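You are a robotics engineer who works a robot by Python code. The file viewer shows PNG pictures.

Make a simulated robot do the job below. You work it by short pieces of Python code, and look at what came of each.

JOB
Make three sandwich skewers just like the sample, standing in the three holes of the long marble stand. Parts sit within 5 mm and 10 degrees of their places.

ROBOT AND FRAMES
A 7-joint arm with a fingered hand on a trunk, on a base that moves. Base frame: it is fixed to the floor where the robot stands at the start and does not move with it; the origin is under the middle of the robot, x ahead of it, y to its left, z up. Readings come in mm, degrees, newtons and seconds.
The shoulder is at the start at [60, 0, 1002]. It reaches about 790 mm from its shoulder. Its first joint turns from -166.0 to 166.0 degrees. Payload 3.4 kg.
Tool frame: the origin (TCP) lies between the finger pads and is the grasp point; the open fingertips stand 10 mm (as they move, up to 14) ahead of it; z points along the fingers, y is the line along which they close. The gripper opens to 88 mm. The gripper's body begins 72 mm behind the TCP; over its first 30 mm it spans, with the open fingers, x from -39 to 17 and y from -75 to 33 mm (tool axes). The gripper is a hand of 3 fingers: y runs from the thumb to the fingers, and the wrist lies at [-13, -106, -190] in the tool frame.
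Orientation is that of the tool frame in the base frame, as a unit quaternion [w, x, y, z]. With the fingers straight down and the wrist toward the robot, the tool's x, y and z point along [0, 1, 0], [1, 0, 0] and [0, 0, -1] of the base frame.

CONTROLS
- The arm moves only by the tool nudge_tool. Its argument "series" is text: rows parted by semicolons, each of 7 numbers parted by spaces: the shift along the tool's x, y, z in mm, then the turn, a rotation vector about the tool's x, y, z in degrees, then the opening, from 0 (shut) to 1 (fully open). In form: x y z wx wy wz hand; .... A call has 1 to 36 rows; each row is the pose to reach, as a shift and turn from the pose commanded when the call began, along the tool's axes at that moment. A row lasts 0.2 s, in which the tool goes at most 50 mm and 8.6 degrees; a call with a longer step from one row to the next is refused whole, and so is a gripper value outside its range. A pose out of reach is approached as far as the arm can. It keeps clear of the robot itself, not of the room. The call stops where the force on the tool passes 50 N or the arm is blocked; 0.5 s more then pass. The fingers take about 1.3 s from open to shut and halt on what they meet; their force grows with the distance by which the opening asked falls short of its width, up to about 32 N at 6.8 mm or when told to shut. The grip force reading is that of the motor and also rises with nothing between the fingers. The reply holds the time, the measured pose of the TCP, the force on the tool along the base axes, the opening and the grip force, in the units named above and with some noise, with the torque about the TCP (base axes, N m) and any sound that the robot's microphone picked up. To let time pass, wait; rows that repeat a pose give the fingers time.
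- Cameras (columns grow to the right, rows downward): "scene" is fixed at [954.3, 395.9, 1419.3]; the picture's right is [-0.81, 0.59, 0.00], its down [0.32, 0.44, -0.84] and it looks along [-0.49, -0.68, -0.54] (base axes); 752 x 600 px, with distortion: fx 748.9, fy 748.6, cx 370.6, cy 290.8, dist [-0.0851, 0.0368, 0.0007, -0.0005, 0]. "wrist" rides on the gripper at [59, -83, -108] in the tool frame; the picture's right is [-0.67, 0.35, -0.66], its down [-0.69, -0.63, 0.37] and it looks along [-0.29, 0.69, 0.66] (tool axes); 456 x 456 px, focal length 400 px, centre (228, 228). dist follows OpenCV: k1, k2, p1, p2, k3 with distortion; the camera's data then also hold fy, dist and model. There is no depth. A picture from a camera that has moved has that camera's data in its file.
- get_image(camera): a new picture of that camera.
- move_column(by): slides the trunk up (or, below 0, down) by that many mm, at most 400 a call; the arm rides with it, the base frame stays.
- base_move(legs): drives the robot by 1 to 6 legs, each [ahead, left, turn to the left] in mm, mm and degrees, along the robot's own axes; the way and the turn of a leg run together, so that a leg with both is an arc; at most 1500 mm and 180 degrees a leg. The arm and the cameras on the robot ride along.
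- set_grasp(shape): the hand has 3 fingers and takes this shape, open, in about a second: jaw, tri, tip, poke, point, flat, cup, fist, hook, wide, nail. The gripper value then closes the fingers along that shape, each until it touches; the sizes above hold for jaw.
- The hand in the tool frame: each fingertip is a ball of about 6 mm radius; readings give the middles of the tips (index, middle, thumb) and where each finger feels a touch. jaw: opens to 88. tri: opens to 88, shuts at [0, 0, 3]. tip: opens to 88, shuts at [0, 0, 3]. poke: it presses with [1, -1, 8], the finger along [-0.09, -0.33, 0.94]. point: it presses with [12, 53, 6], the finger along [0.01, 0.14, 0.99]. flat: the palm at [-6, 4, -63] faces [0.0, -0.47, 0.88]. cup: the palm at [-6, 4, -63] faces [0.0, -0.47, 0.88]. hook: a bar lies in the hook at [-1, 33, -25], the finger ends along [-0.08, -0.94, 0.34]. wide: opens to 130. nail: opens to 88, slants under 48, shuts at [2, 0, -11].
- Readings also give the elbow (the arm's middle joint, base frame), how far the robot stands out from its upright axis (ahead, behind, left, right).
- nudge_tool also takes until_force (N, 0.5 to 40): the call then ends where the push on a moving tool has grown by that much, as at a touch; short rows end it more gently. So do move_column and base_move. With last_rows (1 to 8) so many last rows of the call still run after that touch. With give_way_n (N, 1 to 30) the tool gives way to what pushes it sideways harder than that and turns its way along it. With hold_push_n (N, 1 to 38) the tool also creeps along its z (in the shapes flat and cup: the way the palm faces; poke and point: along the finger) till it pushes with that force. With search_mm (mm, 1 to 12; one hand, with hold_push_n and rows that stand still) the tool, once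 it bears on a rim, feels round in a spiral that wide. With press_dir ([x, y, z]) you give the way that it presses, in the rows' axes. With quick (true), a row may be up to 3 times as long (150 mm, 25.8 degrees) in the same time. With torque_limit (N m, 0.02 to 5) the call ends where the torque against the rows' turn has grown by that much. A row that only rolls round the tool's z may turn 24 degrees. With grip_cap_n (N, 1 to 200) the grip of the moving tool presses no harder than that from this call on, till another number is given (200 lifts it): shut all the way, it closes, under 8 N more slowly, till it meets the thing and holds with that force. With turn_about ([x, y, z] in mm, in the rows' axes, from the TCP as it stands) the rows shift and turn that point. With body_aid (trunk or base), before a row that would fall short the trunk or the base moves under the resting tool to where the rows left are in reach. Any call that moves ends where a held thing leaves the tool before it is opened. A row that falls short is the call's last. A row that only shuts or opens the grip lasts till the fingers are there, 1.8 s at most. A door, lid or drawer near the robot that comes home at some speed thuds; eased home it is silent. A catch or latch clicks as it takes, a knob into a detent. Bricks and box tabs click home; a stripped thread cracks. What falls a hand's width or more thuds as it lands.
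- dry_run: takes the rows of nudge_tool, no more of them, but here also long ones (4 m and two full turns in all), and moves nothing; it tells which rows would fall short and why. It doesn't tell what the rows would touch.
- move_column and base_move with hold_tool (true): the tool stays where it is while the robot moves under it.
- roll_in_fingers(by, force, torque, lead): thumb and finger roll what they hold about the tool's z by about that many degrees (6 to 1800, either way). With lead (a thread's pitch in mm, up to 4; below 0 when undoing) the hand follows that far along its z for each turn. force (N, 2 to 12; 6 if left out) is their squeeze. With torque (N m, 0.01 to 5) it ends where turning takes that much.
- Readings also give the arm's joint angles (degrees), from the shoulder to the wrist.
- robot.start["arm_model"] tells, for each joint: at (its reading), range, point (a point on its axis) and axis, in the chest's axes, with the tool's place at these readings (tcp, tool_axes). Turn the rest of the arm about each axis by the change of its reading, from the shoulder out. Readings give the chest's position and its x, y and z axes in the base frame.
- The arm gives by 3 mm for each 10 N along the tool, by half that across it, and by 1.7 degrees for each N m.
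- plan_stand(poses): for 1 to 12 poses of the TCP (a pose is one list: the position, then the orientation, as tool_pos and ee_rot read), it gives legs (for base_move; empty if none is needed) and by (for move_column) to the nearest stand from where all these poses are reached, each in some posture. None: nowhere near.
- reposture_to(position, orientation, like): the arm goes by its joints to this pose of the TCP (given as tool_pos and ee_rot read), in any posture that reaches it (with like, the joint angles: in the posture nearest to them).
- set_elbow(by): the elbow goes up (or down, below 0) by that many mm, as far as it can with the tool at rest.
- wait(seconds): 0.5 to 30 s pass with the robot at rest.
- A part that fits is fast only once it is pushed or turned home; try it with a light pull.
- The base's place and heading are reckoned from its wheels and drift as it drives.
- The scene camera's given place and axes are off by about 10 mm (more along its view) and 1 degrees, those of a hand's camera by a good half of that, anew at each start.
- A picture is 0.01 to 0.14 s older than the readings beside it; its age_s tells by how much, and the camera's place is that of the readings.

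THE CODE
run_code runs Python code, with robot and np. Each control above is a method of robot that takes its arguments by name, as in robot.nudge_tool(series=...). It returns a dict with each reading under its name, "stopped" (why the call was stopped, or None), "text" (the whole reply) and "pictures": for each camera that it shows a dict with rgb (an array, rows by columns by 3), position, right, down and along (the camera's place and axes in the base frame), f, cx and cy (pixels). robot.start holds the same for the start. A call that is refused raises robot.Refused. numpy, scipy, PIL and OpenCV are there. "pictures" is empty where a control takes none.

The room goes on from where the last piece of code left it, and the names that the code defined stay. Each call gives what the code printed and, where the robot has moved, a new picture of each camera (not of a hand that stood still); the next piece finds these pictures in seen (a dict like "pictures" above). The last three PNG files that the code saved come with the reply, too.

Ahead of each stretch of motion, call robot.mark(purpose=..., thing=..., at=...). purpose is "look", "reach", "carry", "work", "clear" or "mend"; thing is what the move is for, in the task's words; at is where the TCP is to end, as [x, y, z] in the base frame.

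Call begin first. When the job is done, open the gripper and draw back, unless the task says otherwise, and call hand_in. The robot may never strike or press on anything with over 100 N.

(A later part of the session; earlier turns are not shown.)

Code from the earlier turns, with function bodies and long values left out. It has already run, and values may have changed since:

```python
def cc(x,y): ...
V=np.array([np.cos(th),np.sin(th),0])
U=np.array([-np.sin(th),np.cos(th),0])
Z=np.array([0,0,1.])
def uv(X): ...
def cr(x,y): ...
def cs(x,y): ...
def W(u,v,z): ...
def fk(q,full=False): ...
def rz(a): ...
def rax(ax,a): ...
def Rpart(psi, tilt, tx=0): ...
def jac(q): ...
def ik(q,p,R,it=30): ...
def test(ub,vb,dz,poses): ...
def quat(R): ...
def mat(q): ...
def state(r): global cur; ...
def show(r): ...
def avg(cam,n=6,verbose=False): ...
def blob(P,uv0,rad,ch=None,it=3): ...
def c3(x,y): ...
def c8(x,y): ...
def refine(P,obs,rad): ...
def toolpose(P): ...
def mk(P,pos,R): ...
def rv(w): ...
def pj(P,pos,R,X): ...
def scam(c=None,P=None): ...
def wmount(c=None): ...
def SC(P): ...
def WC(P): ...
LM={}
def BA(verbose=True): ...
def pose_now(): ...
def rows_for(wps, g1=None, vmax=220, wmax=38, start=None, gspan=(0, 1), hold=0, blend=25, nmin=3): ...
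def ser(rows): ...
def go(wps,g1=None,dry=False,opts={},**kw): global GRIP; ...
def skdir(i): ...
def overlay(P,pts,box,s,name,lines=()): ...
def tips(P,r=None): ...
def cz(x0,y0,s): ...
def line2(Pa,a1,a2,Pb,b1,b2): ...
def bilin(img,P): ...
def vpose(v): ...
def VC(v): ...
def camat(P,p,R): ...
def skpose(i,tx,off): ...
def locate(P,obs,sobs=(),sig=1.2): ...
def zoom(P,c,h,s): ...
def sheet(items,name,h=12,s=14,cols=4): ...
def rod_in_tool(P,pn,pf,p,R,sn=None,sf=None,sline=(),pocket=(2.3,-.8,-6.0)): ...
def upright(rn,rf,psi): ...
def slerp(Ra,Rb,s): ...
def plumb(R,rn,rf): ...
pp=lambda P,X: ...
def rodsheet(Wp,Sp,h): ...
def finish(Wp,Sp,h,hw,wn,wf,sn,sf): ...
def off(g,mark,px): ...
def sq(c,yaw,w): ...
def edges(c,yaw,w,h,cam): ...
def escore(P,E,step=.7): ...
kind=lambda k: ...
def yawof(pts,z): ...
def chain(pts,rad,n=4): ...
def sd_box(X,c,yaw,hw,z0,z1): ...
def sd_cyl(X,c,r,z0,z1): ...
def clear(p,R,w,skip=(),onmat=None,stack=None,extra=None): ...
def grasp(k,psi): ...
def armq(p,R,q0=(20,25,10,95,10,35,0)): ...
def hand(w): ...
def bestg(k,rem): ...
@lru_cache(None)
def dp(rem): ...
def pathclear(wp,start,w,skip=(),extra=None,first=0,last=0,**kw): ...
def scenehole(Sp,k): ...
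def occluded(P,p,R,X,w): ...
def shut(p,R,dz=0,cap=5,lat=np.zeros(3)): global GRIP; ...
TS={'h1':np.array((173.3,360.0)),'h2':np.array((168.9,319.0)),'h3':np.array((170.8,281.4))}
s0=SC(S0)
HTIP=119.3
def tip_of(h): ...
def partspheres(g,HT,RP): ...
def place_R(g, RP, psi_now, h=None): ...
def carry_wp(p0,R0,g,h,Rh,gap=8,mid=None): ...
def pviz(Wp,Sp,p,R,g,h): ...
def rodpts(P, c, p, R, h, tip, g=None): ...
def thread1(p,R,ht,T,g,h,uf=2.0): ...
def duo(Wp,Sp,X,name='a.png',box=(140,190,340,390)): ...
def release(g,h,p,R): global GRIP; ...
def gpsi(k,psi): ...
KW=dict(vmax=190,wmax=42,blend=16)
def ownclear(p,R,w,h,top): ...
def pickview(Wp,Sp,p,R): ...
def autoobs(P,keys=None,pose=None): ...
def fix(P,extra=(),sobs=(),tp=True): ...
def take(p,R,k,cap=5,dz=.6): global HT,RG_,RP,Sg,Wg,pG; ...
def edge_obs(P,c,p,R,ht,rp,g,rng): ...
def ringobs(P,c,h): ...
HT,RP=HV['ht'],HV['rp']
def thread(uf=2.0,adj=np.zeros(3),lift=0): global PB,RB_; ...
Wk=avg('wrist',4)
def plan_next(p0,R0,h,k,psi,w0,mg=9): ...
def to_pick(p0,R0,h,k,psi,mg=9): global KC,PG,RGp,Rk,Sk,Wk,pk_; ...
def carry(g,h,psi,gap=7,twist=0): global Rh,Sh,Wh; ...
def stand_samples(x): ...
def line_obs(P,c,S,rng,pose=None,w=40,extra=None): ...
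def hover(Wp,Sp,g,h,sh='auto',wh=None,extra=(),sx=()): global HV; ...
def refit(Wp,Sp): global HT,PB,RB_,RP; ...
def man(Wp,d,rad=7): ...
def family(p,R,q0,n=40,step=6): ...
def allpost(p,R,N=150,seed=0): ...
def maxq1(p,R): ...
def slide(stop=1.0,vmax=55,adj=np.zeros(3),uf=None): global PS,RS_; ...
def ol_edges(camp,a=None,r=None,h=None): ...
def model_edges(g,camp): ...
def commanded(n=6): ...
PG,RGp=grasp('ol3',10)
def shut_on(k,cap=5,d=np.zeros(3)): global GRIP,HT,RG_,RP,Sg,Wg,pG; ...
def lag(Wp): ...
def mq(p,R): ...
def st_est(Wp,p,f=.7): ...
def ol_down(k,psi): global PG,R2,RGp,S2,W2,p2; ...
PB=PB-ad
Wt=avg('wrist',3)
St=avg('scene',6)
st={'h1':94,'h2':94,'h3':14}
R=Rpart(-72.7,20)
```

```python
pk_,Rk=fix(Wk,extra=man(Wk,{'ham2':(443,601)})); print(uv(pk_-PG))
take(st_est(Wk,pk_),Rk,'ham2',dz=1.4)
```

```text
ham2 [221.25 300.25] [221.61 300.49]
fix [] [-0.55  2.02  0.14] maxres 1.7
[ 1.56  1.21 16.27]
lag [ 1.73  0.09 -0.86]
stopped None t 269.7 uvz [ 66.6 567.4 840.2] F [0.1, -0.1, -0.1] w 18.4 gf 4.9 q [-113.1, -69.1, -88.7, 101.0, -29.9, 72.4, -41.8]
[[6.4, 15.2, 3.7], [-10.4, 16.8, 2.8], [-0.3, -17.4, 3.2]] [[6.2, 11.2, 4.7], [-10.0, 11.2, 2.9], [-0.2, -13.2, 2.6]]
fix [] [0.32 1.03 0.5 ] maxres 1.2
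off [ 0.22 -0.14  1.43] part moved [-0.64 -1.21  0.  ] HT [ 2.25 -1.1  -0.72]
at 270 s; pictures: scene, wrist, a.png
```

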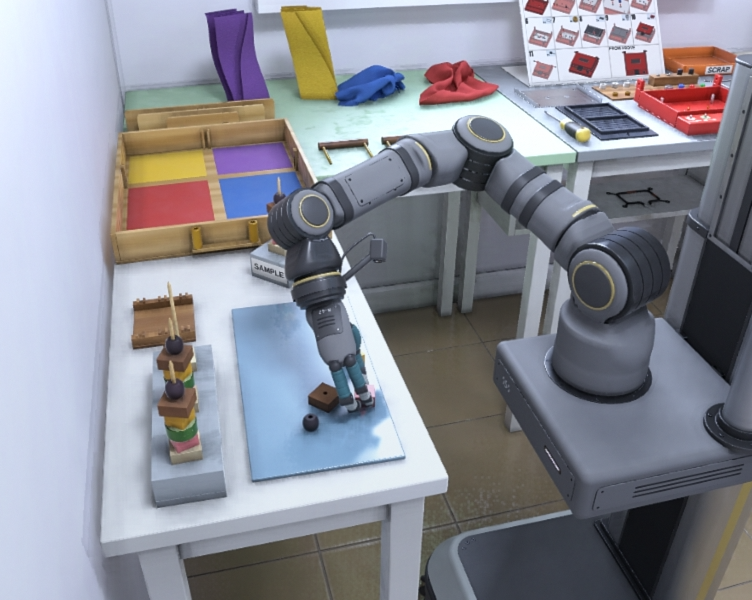

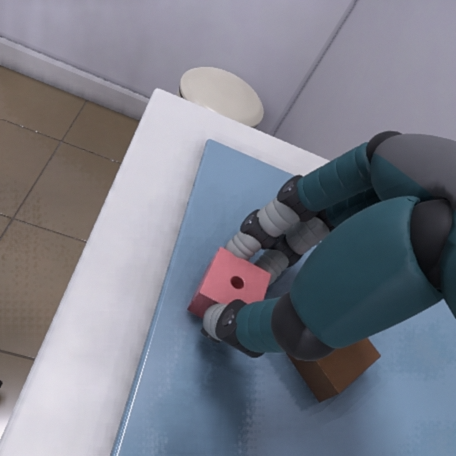

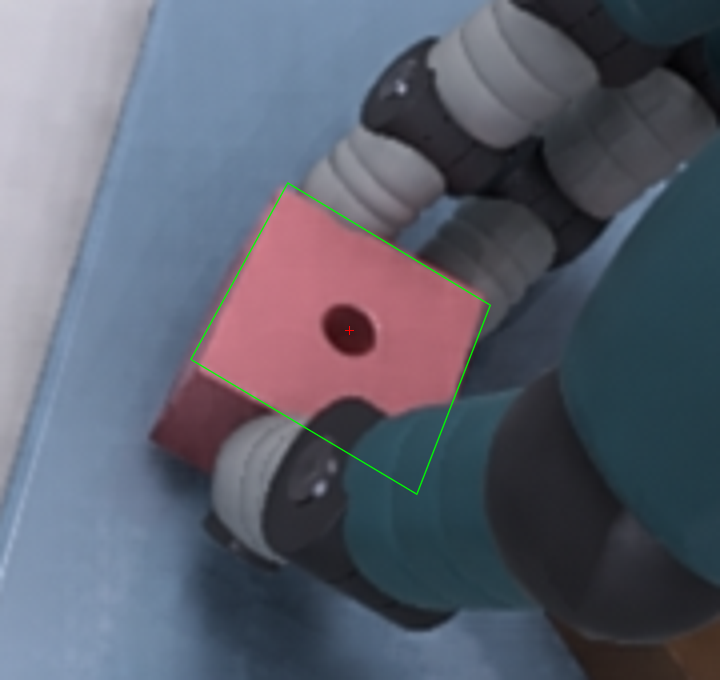

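```python
def armclear(wps,start,q0=None):
    CH=np.array(cur['chest position']); CA=np.array(cur['chest axes']).T; q=np.array(q0 or cur['joint angles'],float); p0,R0=start; out=[]
    S=np.array([LM['stip']-Z*z for z in range(0,130,10)])
    for x in rows_for(wps,start=start,**KW):
        p,R=p0+R0@x[:3],R0@rv(x[3:6]); q,e,pts=ik(q,CA.T@(p-CH),CA.T@R,80); P=[CA@np.array(t)+CH for t in pts]
        L=np.array([P[i]+(P[j]-P[i])*s for i,j in((1,3),(3,5),(5,6)) for s in np.linspace(0,1,12)])
        out.append((round(np.linalg.norm(L[:,None]-S[None],axis=2).min()),uv(P[3]).round(0).tolist()))
    return out
Rh=place_R('ham',RP,17); wp=carry_wp(pG,RG_,'ham','h3',Rh,8,np.zeros(3)); seat=LM['h3']+30*Z-Rh@HT
for o in armclear(wp+[(seat,Rh)],(pG,RG_)): print(o)
```

```text
(192, [-202.0, 344.0, 1021.0])
(198, [-199.0, 341.0, 1031.0])
(200, [-195.0, 336.0, 1044.0])
(207, [-189.0, 332.0, 1057.0])
(218, [-181.0, 329.0, 1070.0])
(232, [-171.0, 328.0, 1082.0])
(244, [-159.0, 332.0, 1092.0])
(236, [-148.0, 350.0, 1088.0])
(227, [-134.0, 373.0, 1081.0])
(220, [-114.0, 399.0, 1069.0])
(207, [-115.0, 404.0, 1061.0])
(187, [-132.0, 396.0, 1056.0])
(171, [-143.0, 393.0, 1049.0])
(162, [-148.0, 391.0, 1044.0])
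(160, [-150.0, 391.0, 1042.0])
at 270 s; pictures: none, as the robot has not moved
```

```python
carry('ham','h3',17,gap=8); lag(Wh)
```

```text
[(13.5, 'br2'), (18.0, 'br2'), (35.6, 'br2'), (59.9, 'br2'), (82.5, 'h2'), (74.0, 'h2'), (72.0, 'h2'), (53.2, 'h3'), (26.0, 'h3'), (13.4, 'h3'), (7.7, 'h3'), (6.3, 'h3')]
stopped None t 272.5 uvz [-13.6 774.1 999.5] F [-0.4, 0.3, 0.1] w 18.5 gf 5.2 q [-139.4, -55.3, -103.1, 43.3, -31.7, 73.4, -6.1]
   err [-2.8 -3.6 -3.7] [ 0.08 -0.1  -0.12] n 13
[[6.4, 15.2, 3.7], [-10.4, 16.8, 2.8], [-0.3, -17.4, 3.2]] [[5.8, 10.6, 3.3], [-9.9, 10.8, 3.3], [0.3, -13.3, 3.1]] chest [144.5, -55.7, 922.9]
rods {'h1': (0, False), 'h2': (2, False), 'h3': (7, False)} lm 0 stand 16 edges 32 37 scene hole True n>2sig 1 dpose [-0.25  0.42  0.33] dHT [-0.07  0.55  0.53] dR [ 1.13 -2.52 -0.85]
bottom hole - tip [-5.61 -3.25  4.14] sd [0.34 0.34 0.47] lean [2.58 0.53] dtip [ 1.52 -0.03  0.14] tilt [ 2.41 -0.06] yaw 18.3
readings - cmd [-0.69 -0.94 -3.1 ] [-1.93 -2.07 -2.85] vision - cmd [-1.56 -1.08 -2.64]
at 273 s; pictures: scene, wrist, a.png
```

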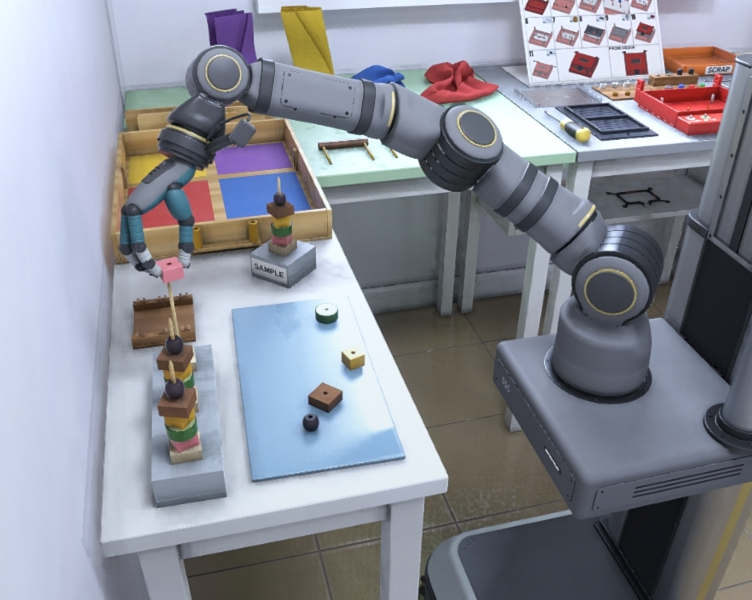

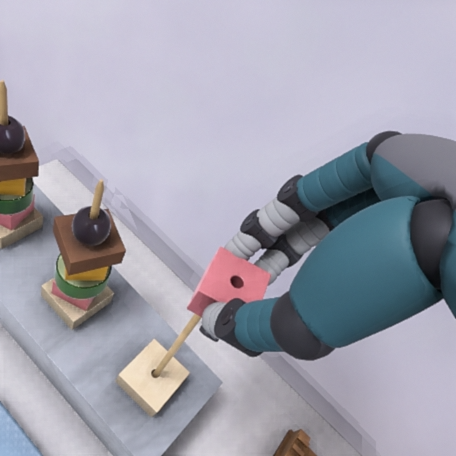

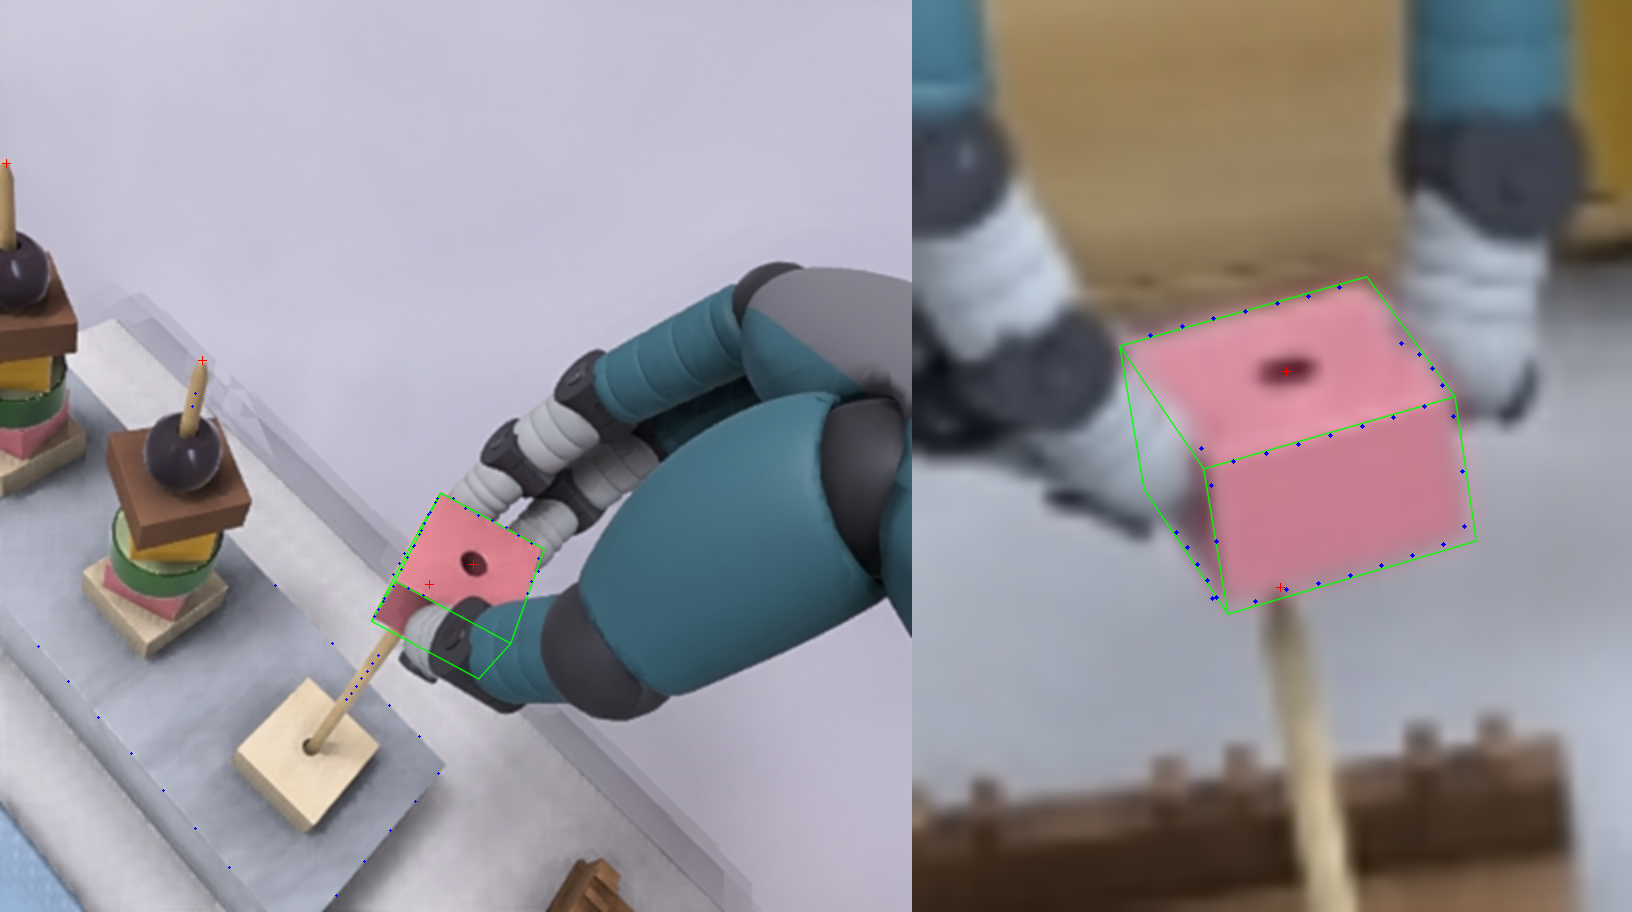

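```python
ad=-.4*U-.6*V-1.0*Z; ok=thread(adj=ad,lift=2.5); print(ok); PB=PB-ad
Wt=avg('wrist',3);St=avg('scene',4);duo(Wt,St,PB)
```

```text
stopped None t 274.8 uvz [ -8.1 779.2 974.1] F [-0.7, 0.6, -0.7] w 18.8 gf 5.0 q [-136.9, -57.2, -102.5, 48.5, -31.2, 69.0, -5.6]
   err [0.8 2.2 3.9] [ 0.09  0.15 -0.13] n 10
[[5.9, 14.9, 4.2], [-9.3, 15.7, 2.5], [0.4, -16.9, 3.2]] [[5.5, 10.8, 4.2], [-9.1, 10.9, 2.8], [1.0, -13.1, 3.0]]
True
at 275 s; pictures: scene, wrist, a.png
```

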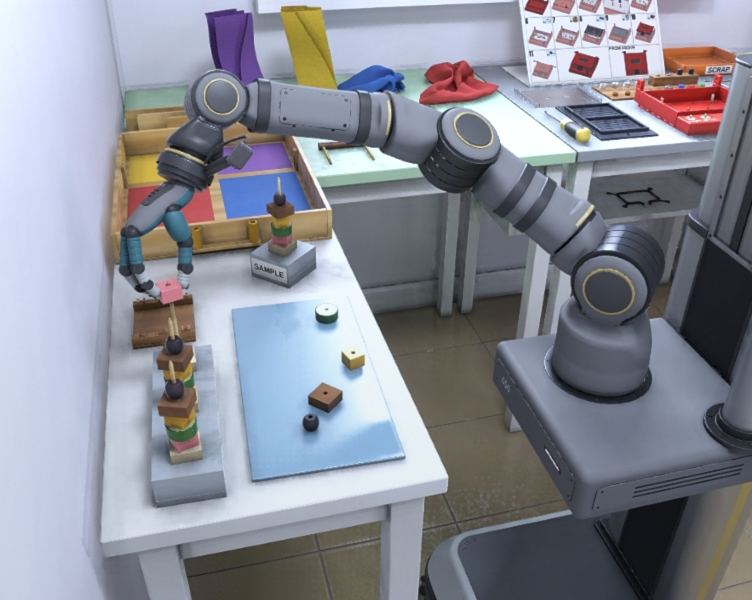

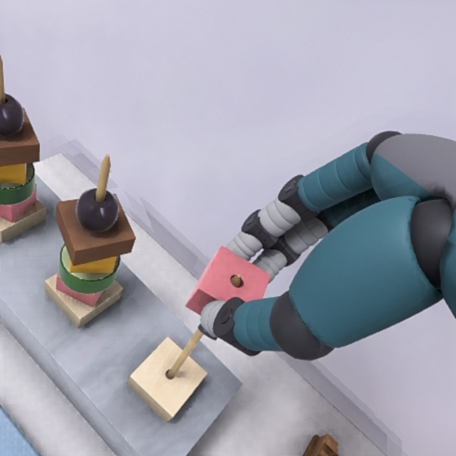

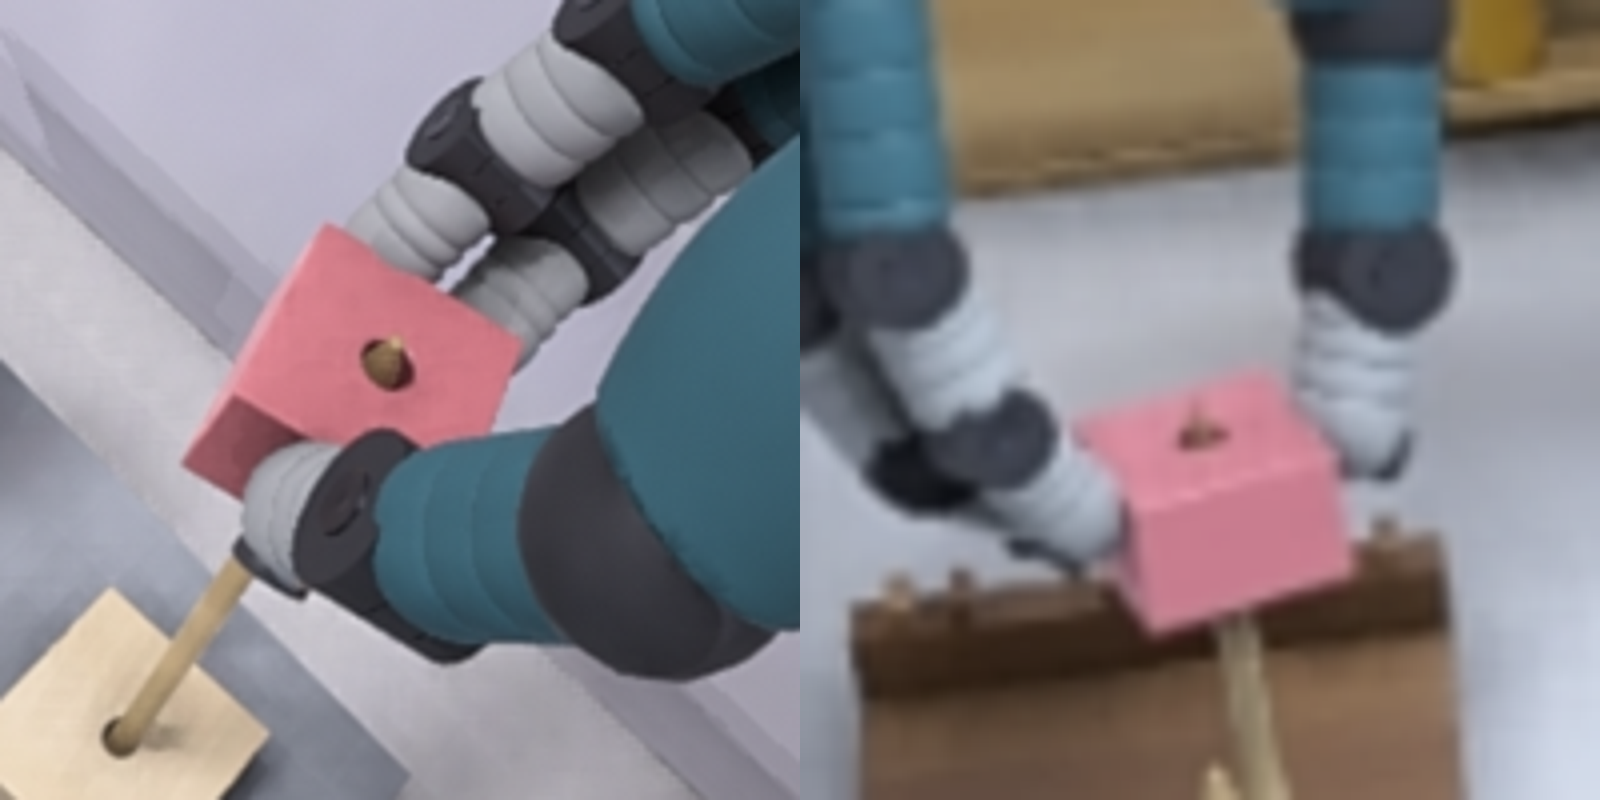

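```python
refit(Wt,St); lag(Wt)
slide(stop=.8)
Wt=avg('wrist',3);St=avg('scene',4);duo(Wt,St,PS)
```

```text
rods {'h1': (0, False), 'h2': (2, False), 'h3': (3, False)} lm 0 stand 14 edges 30 38 scene hole False n>2sig 2 dpose [-0.73 -0.14  0.76] dHT [0.02 0.22 0.12] dR [0.06 3.06 0.89]
bottom hole - tip [ -0.15   0.84 -19.96] sd [0.71 3.29 0.45] lean [2.88 0.51] dtip [ 1.82 -0.06  0.  ] tilt [-2.18  1.51] yaw 17.4
refit - aim [-0.17  1.35  2.88]
readings - cmd [-0.88  0.7   1.21] [-0.77  0.16 -0.07] vision - cmd [-1.55  0.29  1.33]
clear (np.float64(39.8), 'h2') own 9.4 low 2.1
stopped None t 277.2 uvz [-10.  777.5 888.9] F [0.1, 0.0, -0.5] w 18.9 gf 4.8 q [-129.0, -61.3, -104.2, 65.7, -33.2, 54.7, -5.2]
   err [ 0.5 -0.5 -1.2] [0.   0.1  0.07] n 10
[[5.9, 14.9, 4.2], [-9.2, 16.7, 4.6], [0.4, -16.9, 3.2]] [[5.3, 11.3, 3.7], [-9.2, 11.1, 3.5], [0.9, -13.1, 2.7]]
at 277 s; pictures: scene, wrist, a.png
```

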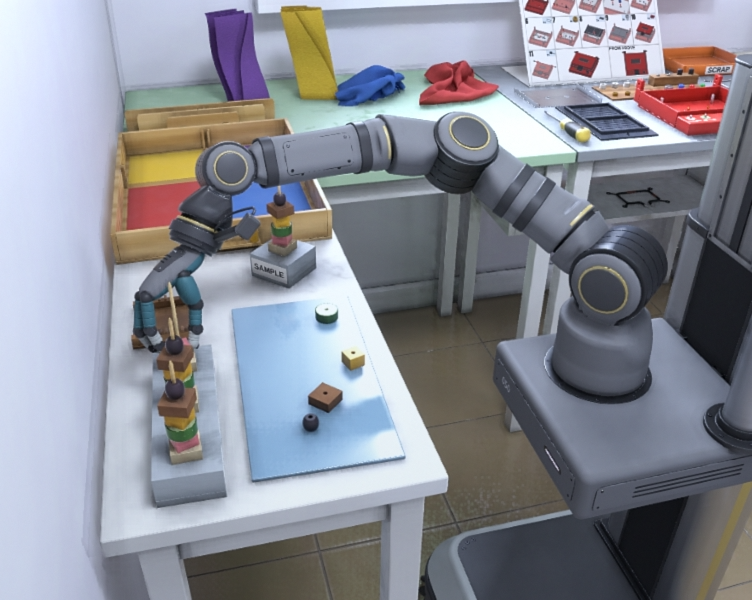

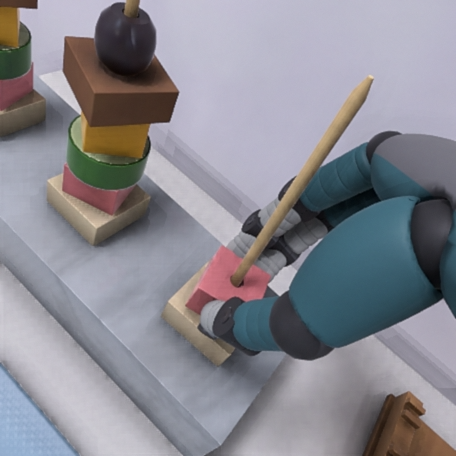

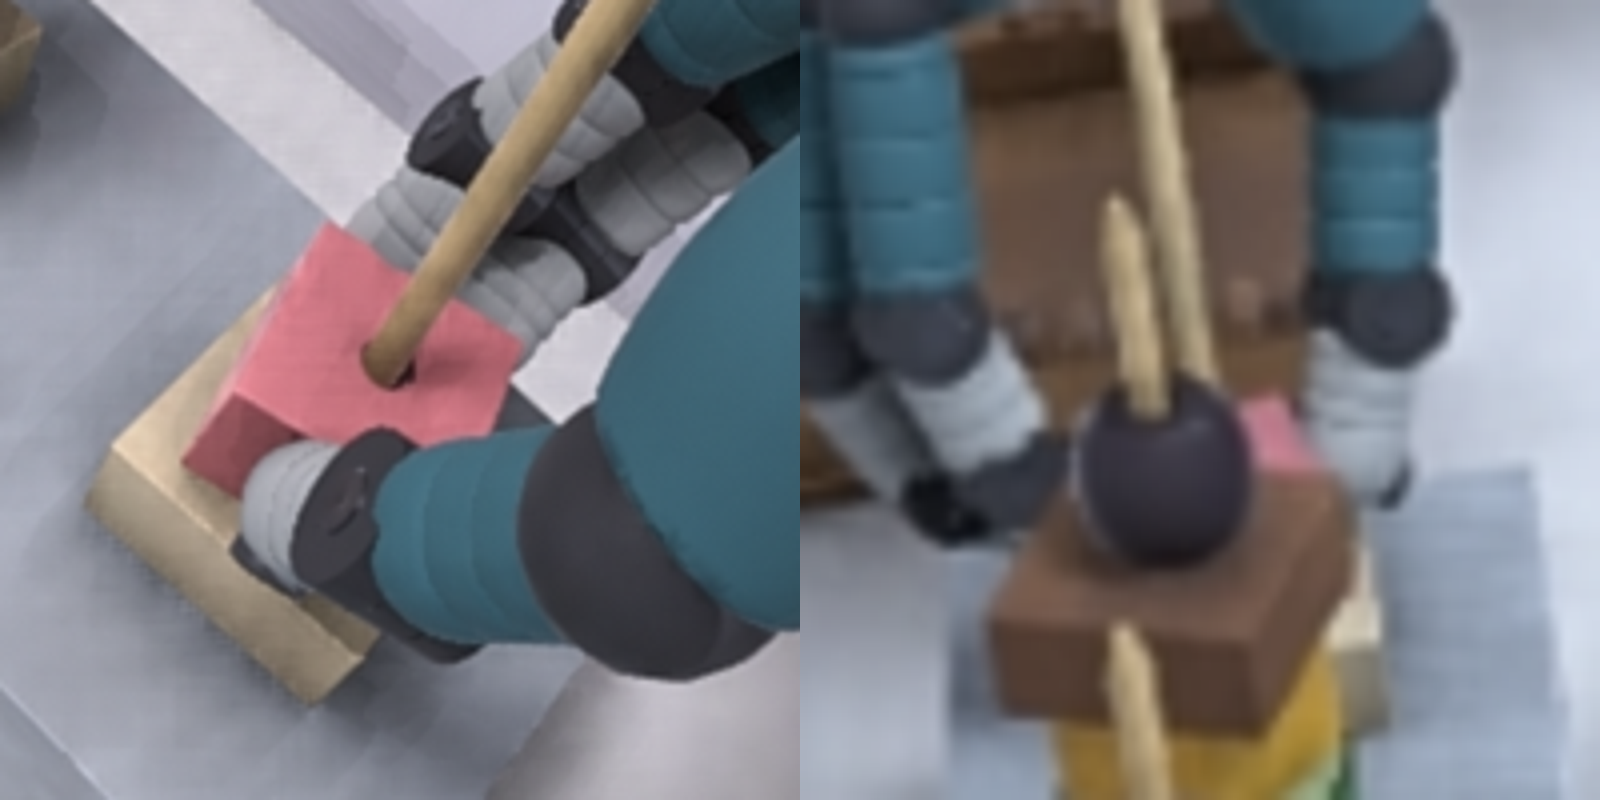

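```python
wp,_pg,_Rg,m=plan_next(PS,RS_,'h3','cu3',-10,33,9); ac=armclear(wp,(PS,RS_)); print(min(ac),ac[-1]); assert min(ac)[0]>95
release('ham','h3',PS,RS_)
to_pick(PS,RS_,'h3','cu3',-10)
```

```text
plan ((np.float64(7.225022104801034), 'h3'), (18, 28, 0, 0, 0.2), 10) grasp clearance 60.7
(119, [-197.0, 276.0, 1080.0]) (152, [-160.0, 164.0, 1121.0])
stopped None t 278.6 uvz [-10.2 777.6 889.2] F [-0.8, -0.5, 0.4] w 31.1 gf 0.1 q [-129.0, -61.2, -104.2, 65.7, -33.2, 54.7, -5.1]
[[5.4, 23.7, 4.3], [-9.3, 22.2, 3.4], [0.1, -22.9, 3.6]] None
plan ((np.float64(1.5306094204313183), 'h3'), (18, 28, 0, 0, 0.2), 10) grasp clearance 60.7
stopped None t 281.3 uvz [-118.3  580.7  853. ] F [-0.2, 0.6, 0.3] w 36.8 gf 0.1 q [-61.2, -41.7, -82.8, 126.0, -27.5, 28.4, 6.0]
   err [ 1.  -0.1 -2.1] [ 0.05 -0.28  0.24] n 11
elbow [-164.  161. 1121.] chest [143.8, -55.6, 922.9]
fix ['cu3'] [-0.23  1.07  0.76] maxres 0.9
off [ 0.4   1.18 15.  ]
at 281 s; pictures: scene, wrist, a.png
```

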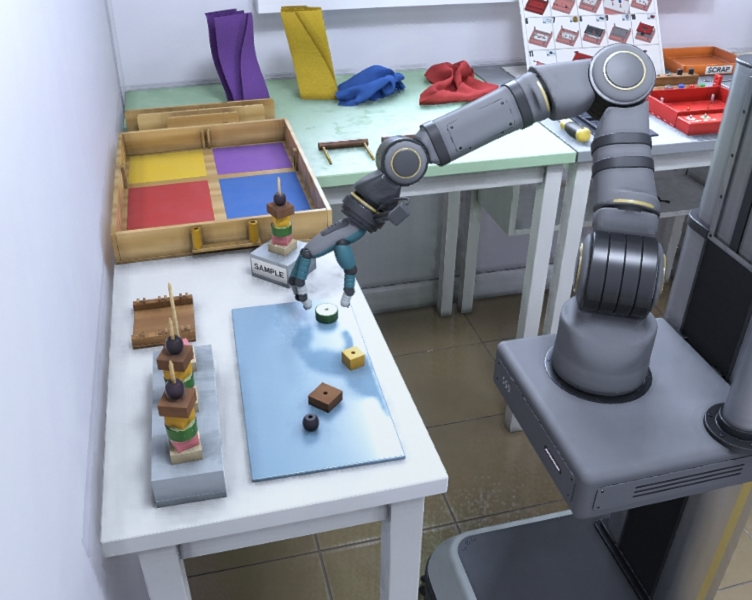

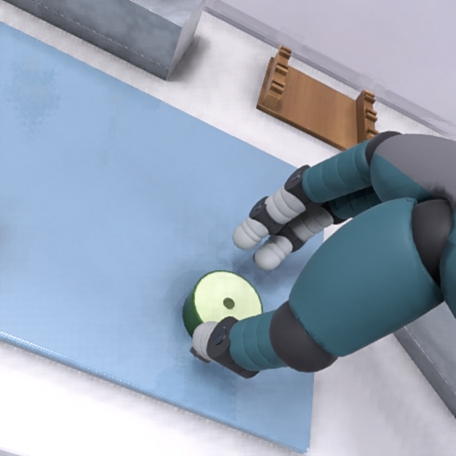

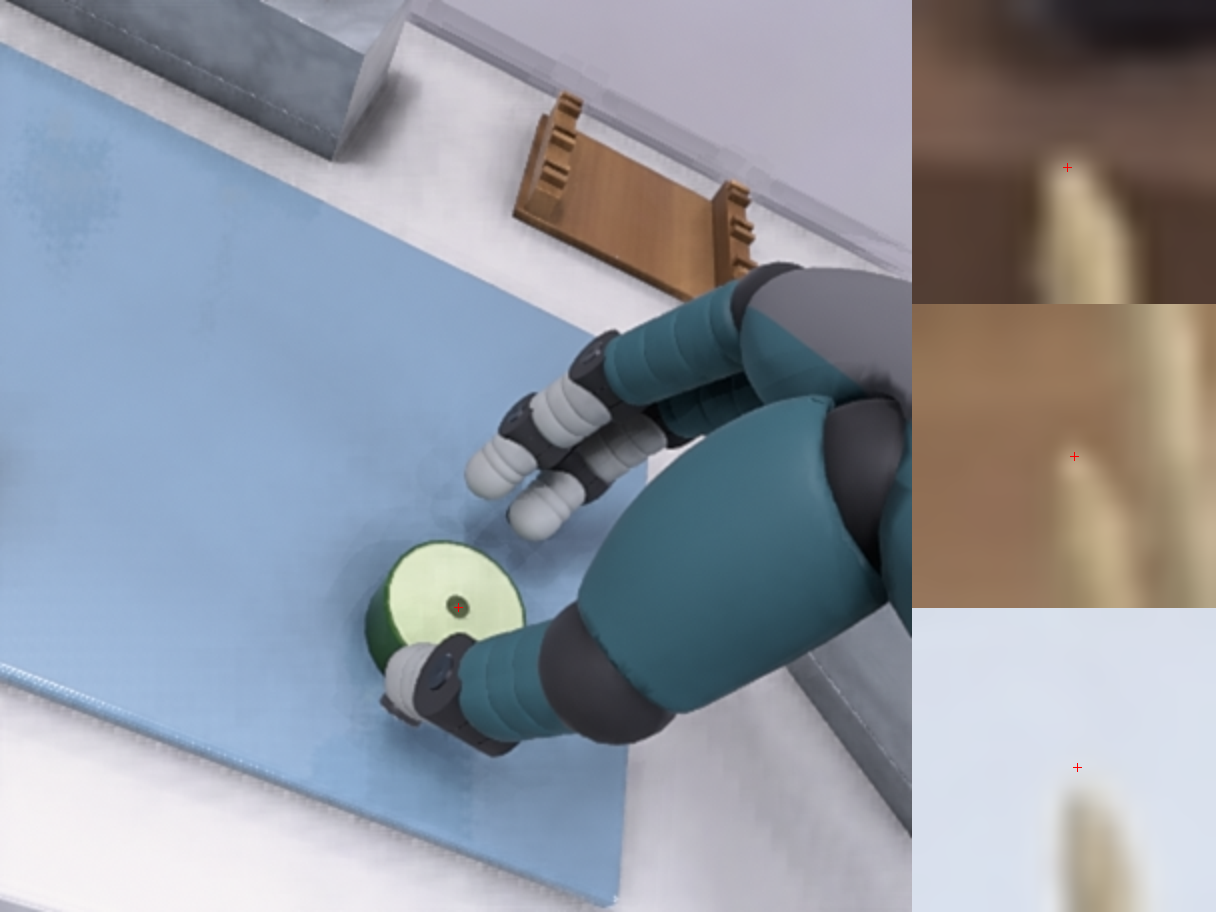

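```python
TS['h3']=np.array([168.6,282.4]); print(uv(tip_of('h3')-LM['h3']))
take(st_est(Wk,pk_),Rk,'cu3',dz=1.5)
```

```text
[  4.42   0.15 119.31]
lag [-1.18  0.28 -1.26]
stopped None t 283.9 uvz [-118.4  578.   841.6] F [0.3, -0.4, 0.5] w 25.0 gf 5.3 q [-62.3, -40.7, -85.3, 127.3, -28.1, 26.0, 6.3]
[[5.3, 16.3, 3.8], [-9.0, 19.1, 2.9], [-0.1, -19.7, 2.9]] [[4.5, 13.5, 4.1], [-6.6, 15.3, 4.3], [1.0, -16.3, 3.0]]
fix [] [-0.17  0.71  0.57] maxres 0.8
off [ 0.81 -1.43  2.29] part moved [ 0.34 -1.11  0.  ] HT [-1.03  0.4   0.3 ]
at 284 s; pictures: scene, wrist, a.png
```

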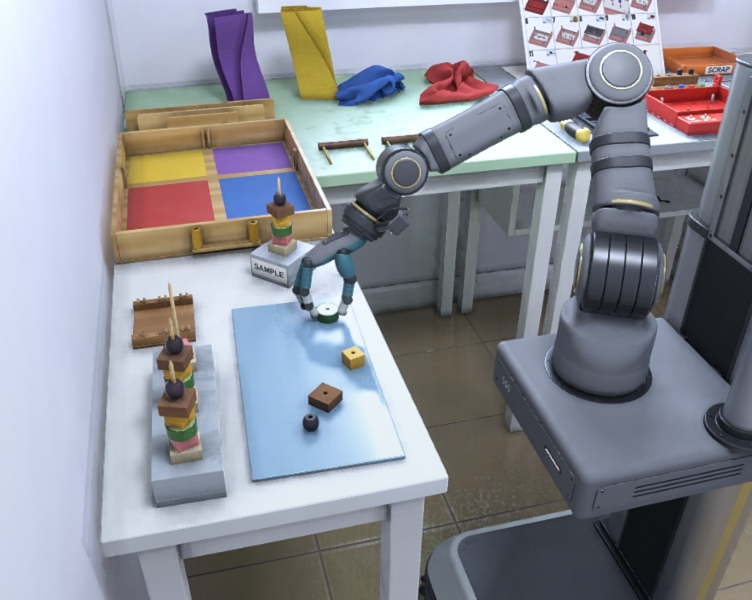

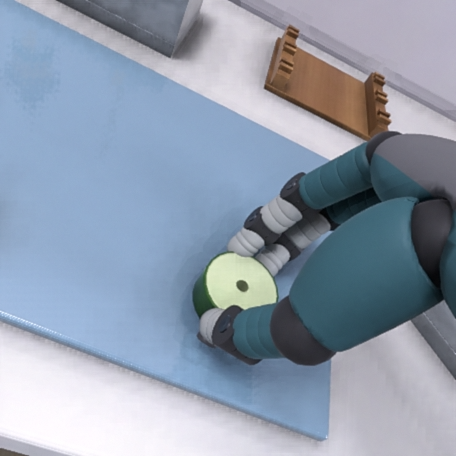

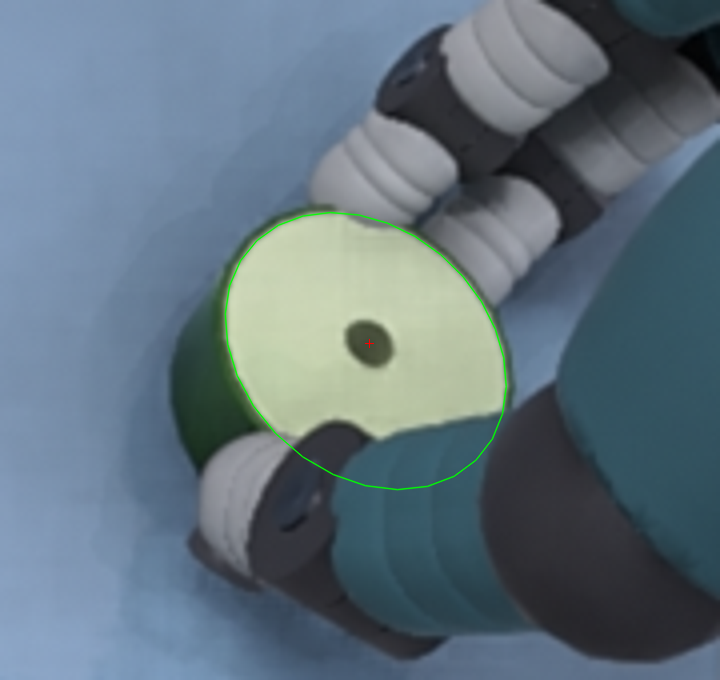

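```python
Rh=place_R('cu',RP,-10); ac=armclear(carry_wp(pG,RG_,'cu','h3',Rh,8,np.zeros(3)),(pG,RG_)); print(min(ac)); assert min(ac)[0]>95
carry('cu','h3',-10,gap=8.5); lag(Wh)
```

```text
(153, [-158.0, 165.0, 1123.0])
[(64.1, 'sample'), (71.3, 'sample'), (84.2, 'sample'), (96.2, 'sample'), (113.5, 'h3'), (93.5, 'h3'), (62.9, 'h3'), (31.5, 'h3'), (14.5, 'h3'), (8.3, 'h3'), (7.6, 'h3')]
stopped None t 286.5 uvz [  -5.9  774.5 1002.5] F [-0.6, 0.0, 0.6] w 24.7 gf 5.1 q [-132.3, -37.9, -113.0, 66.4, -32.2, 54.7, 27.3]
   err [-0.6 -2.  -0.5] [-0.03  0.07  0.  ] n 12
[[5.3, 16.3, 3.8], [-9.0, 19.1, 2.9], [-0.1, -19.7, 2.9]] [[5.4, 14.6, 4.2], [-5.3, 15.3, 4.2], [0.7, -16.5, 4.0]] chest [144.5, -55.6, 922.5]
rods {'h1': (0, False), 'h2': (1, False), 'h3': (4, False)} lm 0 stand 11 edges 18 27 scene hole True n>2sig 0 dpose [-0.05  0.63  1.26] dHT [ 0.22 -0.35 -0.22] dR [0.46 0.24 0.33]
bottom hole - tip [-0.38 -1.89  9.37] sd [0.43 0.36 0.45] lean [3.71 0.15] dtip [-0.71 -0.   -0.09] tilt [-0.28  0.72] yaw 89.9
readings - cmd [ 0.22 -1.29  0.06] [-1.21 -1.41 -0.39] vision - cmd [-0.54 -0.72  1.09]
at 287 s; pictures: scene, wrist, a.png
```

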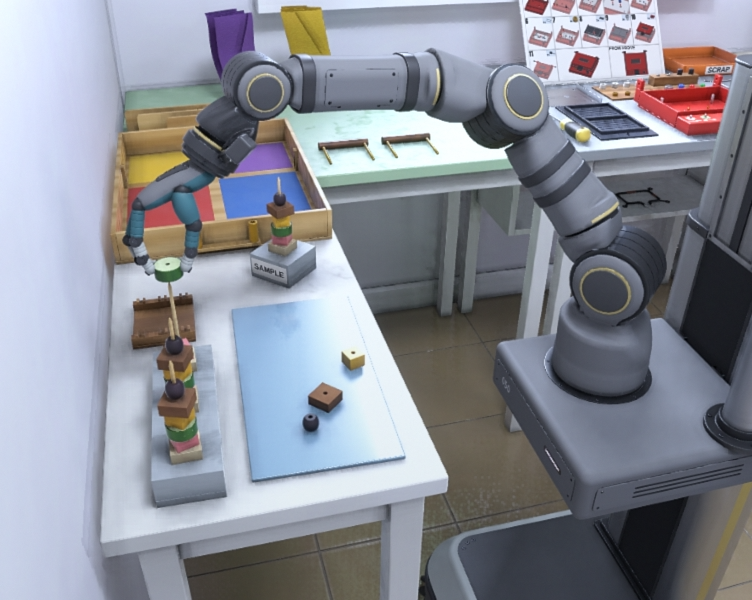

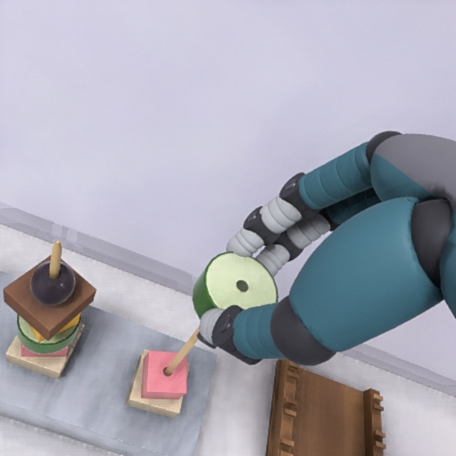

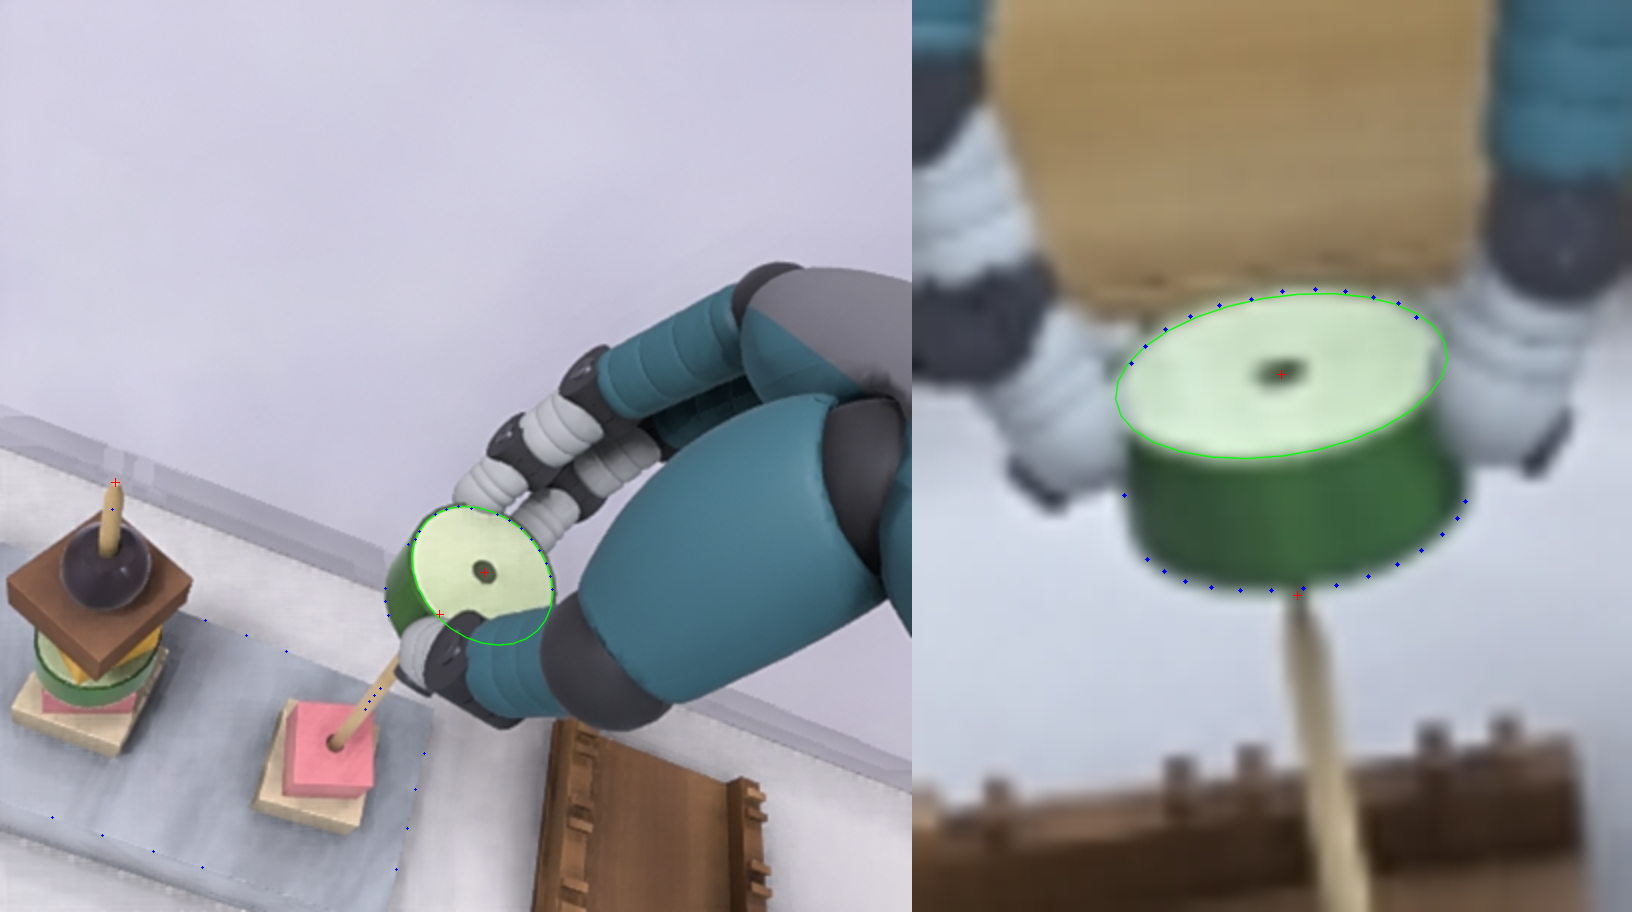

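```python
ad=-.3*U-.8*V; ok=thread(adj=ad); print(ok); PB=PB-ad
Wt=avg('wrist',3);St=avg('scene',4);duo(Wt,St,PB)
```

```text
stopped None t 288.8 uvz [ -6.7 776.9 972.7] F [-0.1, 0.1, -1.1] w 24.8 gf 5.4 q [-130.5, -38.7, -113.5, 71.9, -33.2, 49.4, 28.2]
   err [ 0.4 -0.4 -0.9] [-0.03 -0.16 -0.06] n 9
[[5.2, 18.1, 4.0], [-9.0, 19.1, 2.9], [-1.1, -20.0, 2.5]] [[4.9, 14.3, 3.9], [-6.8, 15.2, 4.1], [-0.2, -15.1, 3.1]]
True
at 289 s; pictures: scene, wrist, a.png
```

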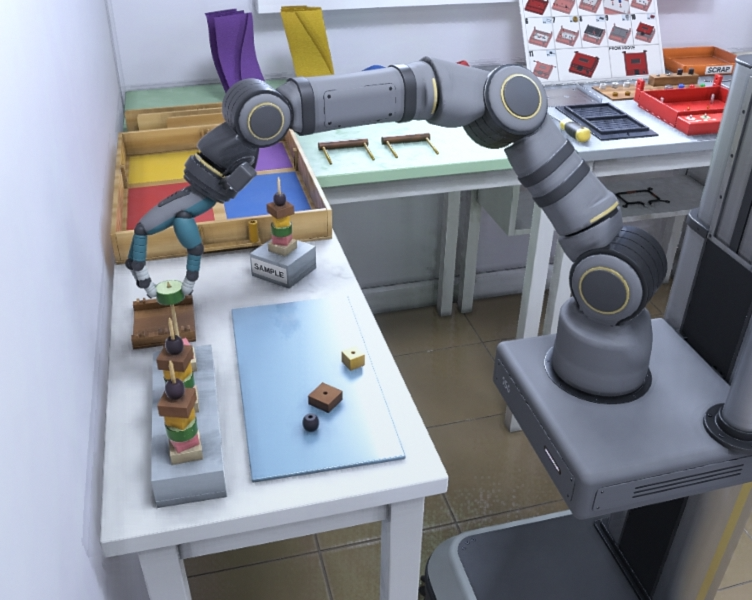

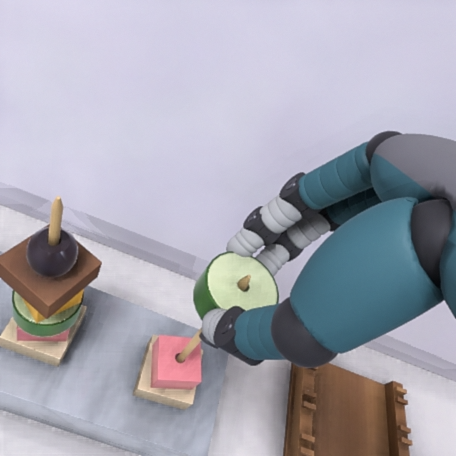

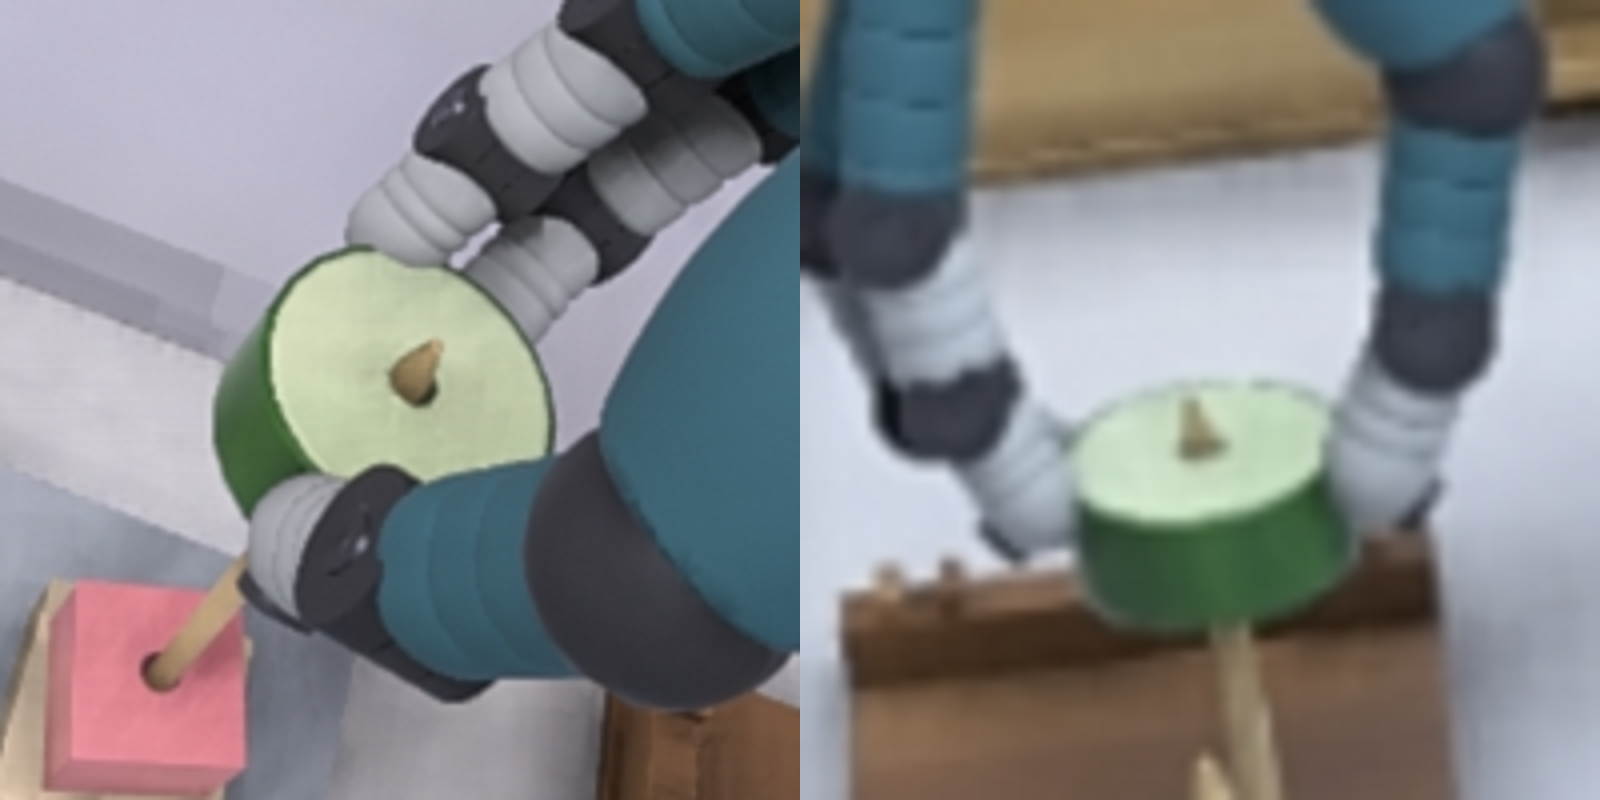

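```python
slide(stop=.8)
Wt=avg('wrist',3);St=avg('scene',4);duo(Wt,St,PS)
for psi in(18,-72): print(psi,clear(*grasp('ch2',gpsi('ch2',psi)),31,skip=('ch2',)))
```

```text
clear (np.float64(44.7), 'h2') own 9.8 low 1.2
stopped None t 290.9 uvz [ -8.9 775.8 904.7] F [0.0, -0.5, 0.5] w 24.9 gf 5.2 q [-128.5, -40.7, -116.4, 82.3, -36.4, 38.3, 30.8]
   err [ 1.1 -1.  -0.9] [-0.04 -0.14 -0.02] n 9
[[6.1, 16.3, 4.0], [-9.0, 19.1, 2.9], [-0.1, -20.8, 1.3]] [[3.8, 13.2, 3.4], [-5.7, 15.4, 3.6], [0.7, -15.8, 3.1]]
18 (np.float64(30.9), 'br2')
-72 (np.float64(47.0), 'br2')
at 291 s; pictures: scene, wrist, a.png
```

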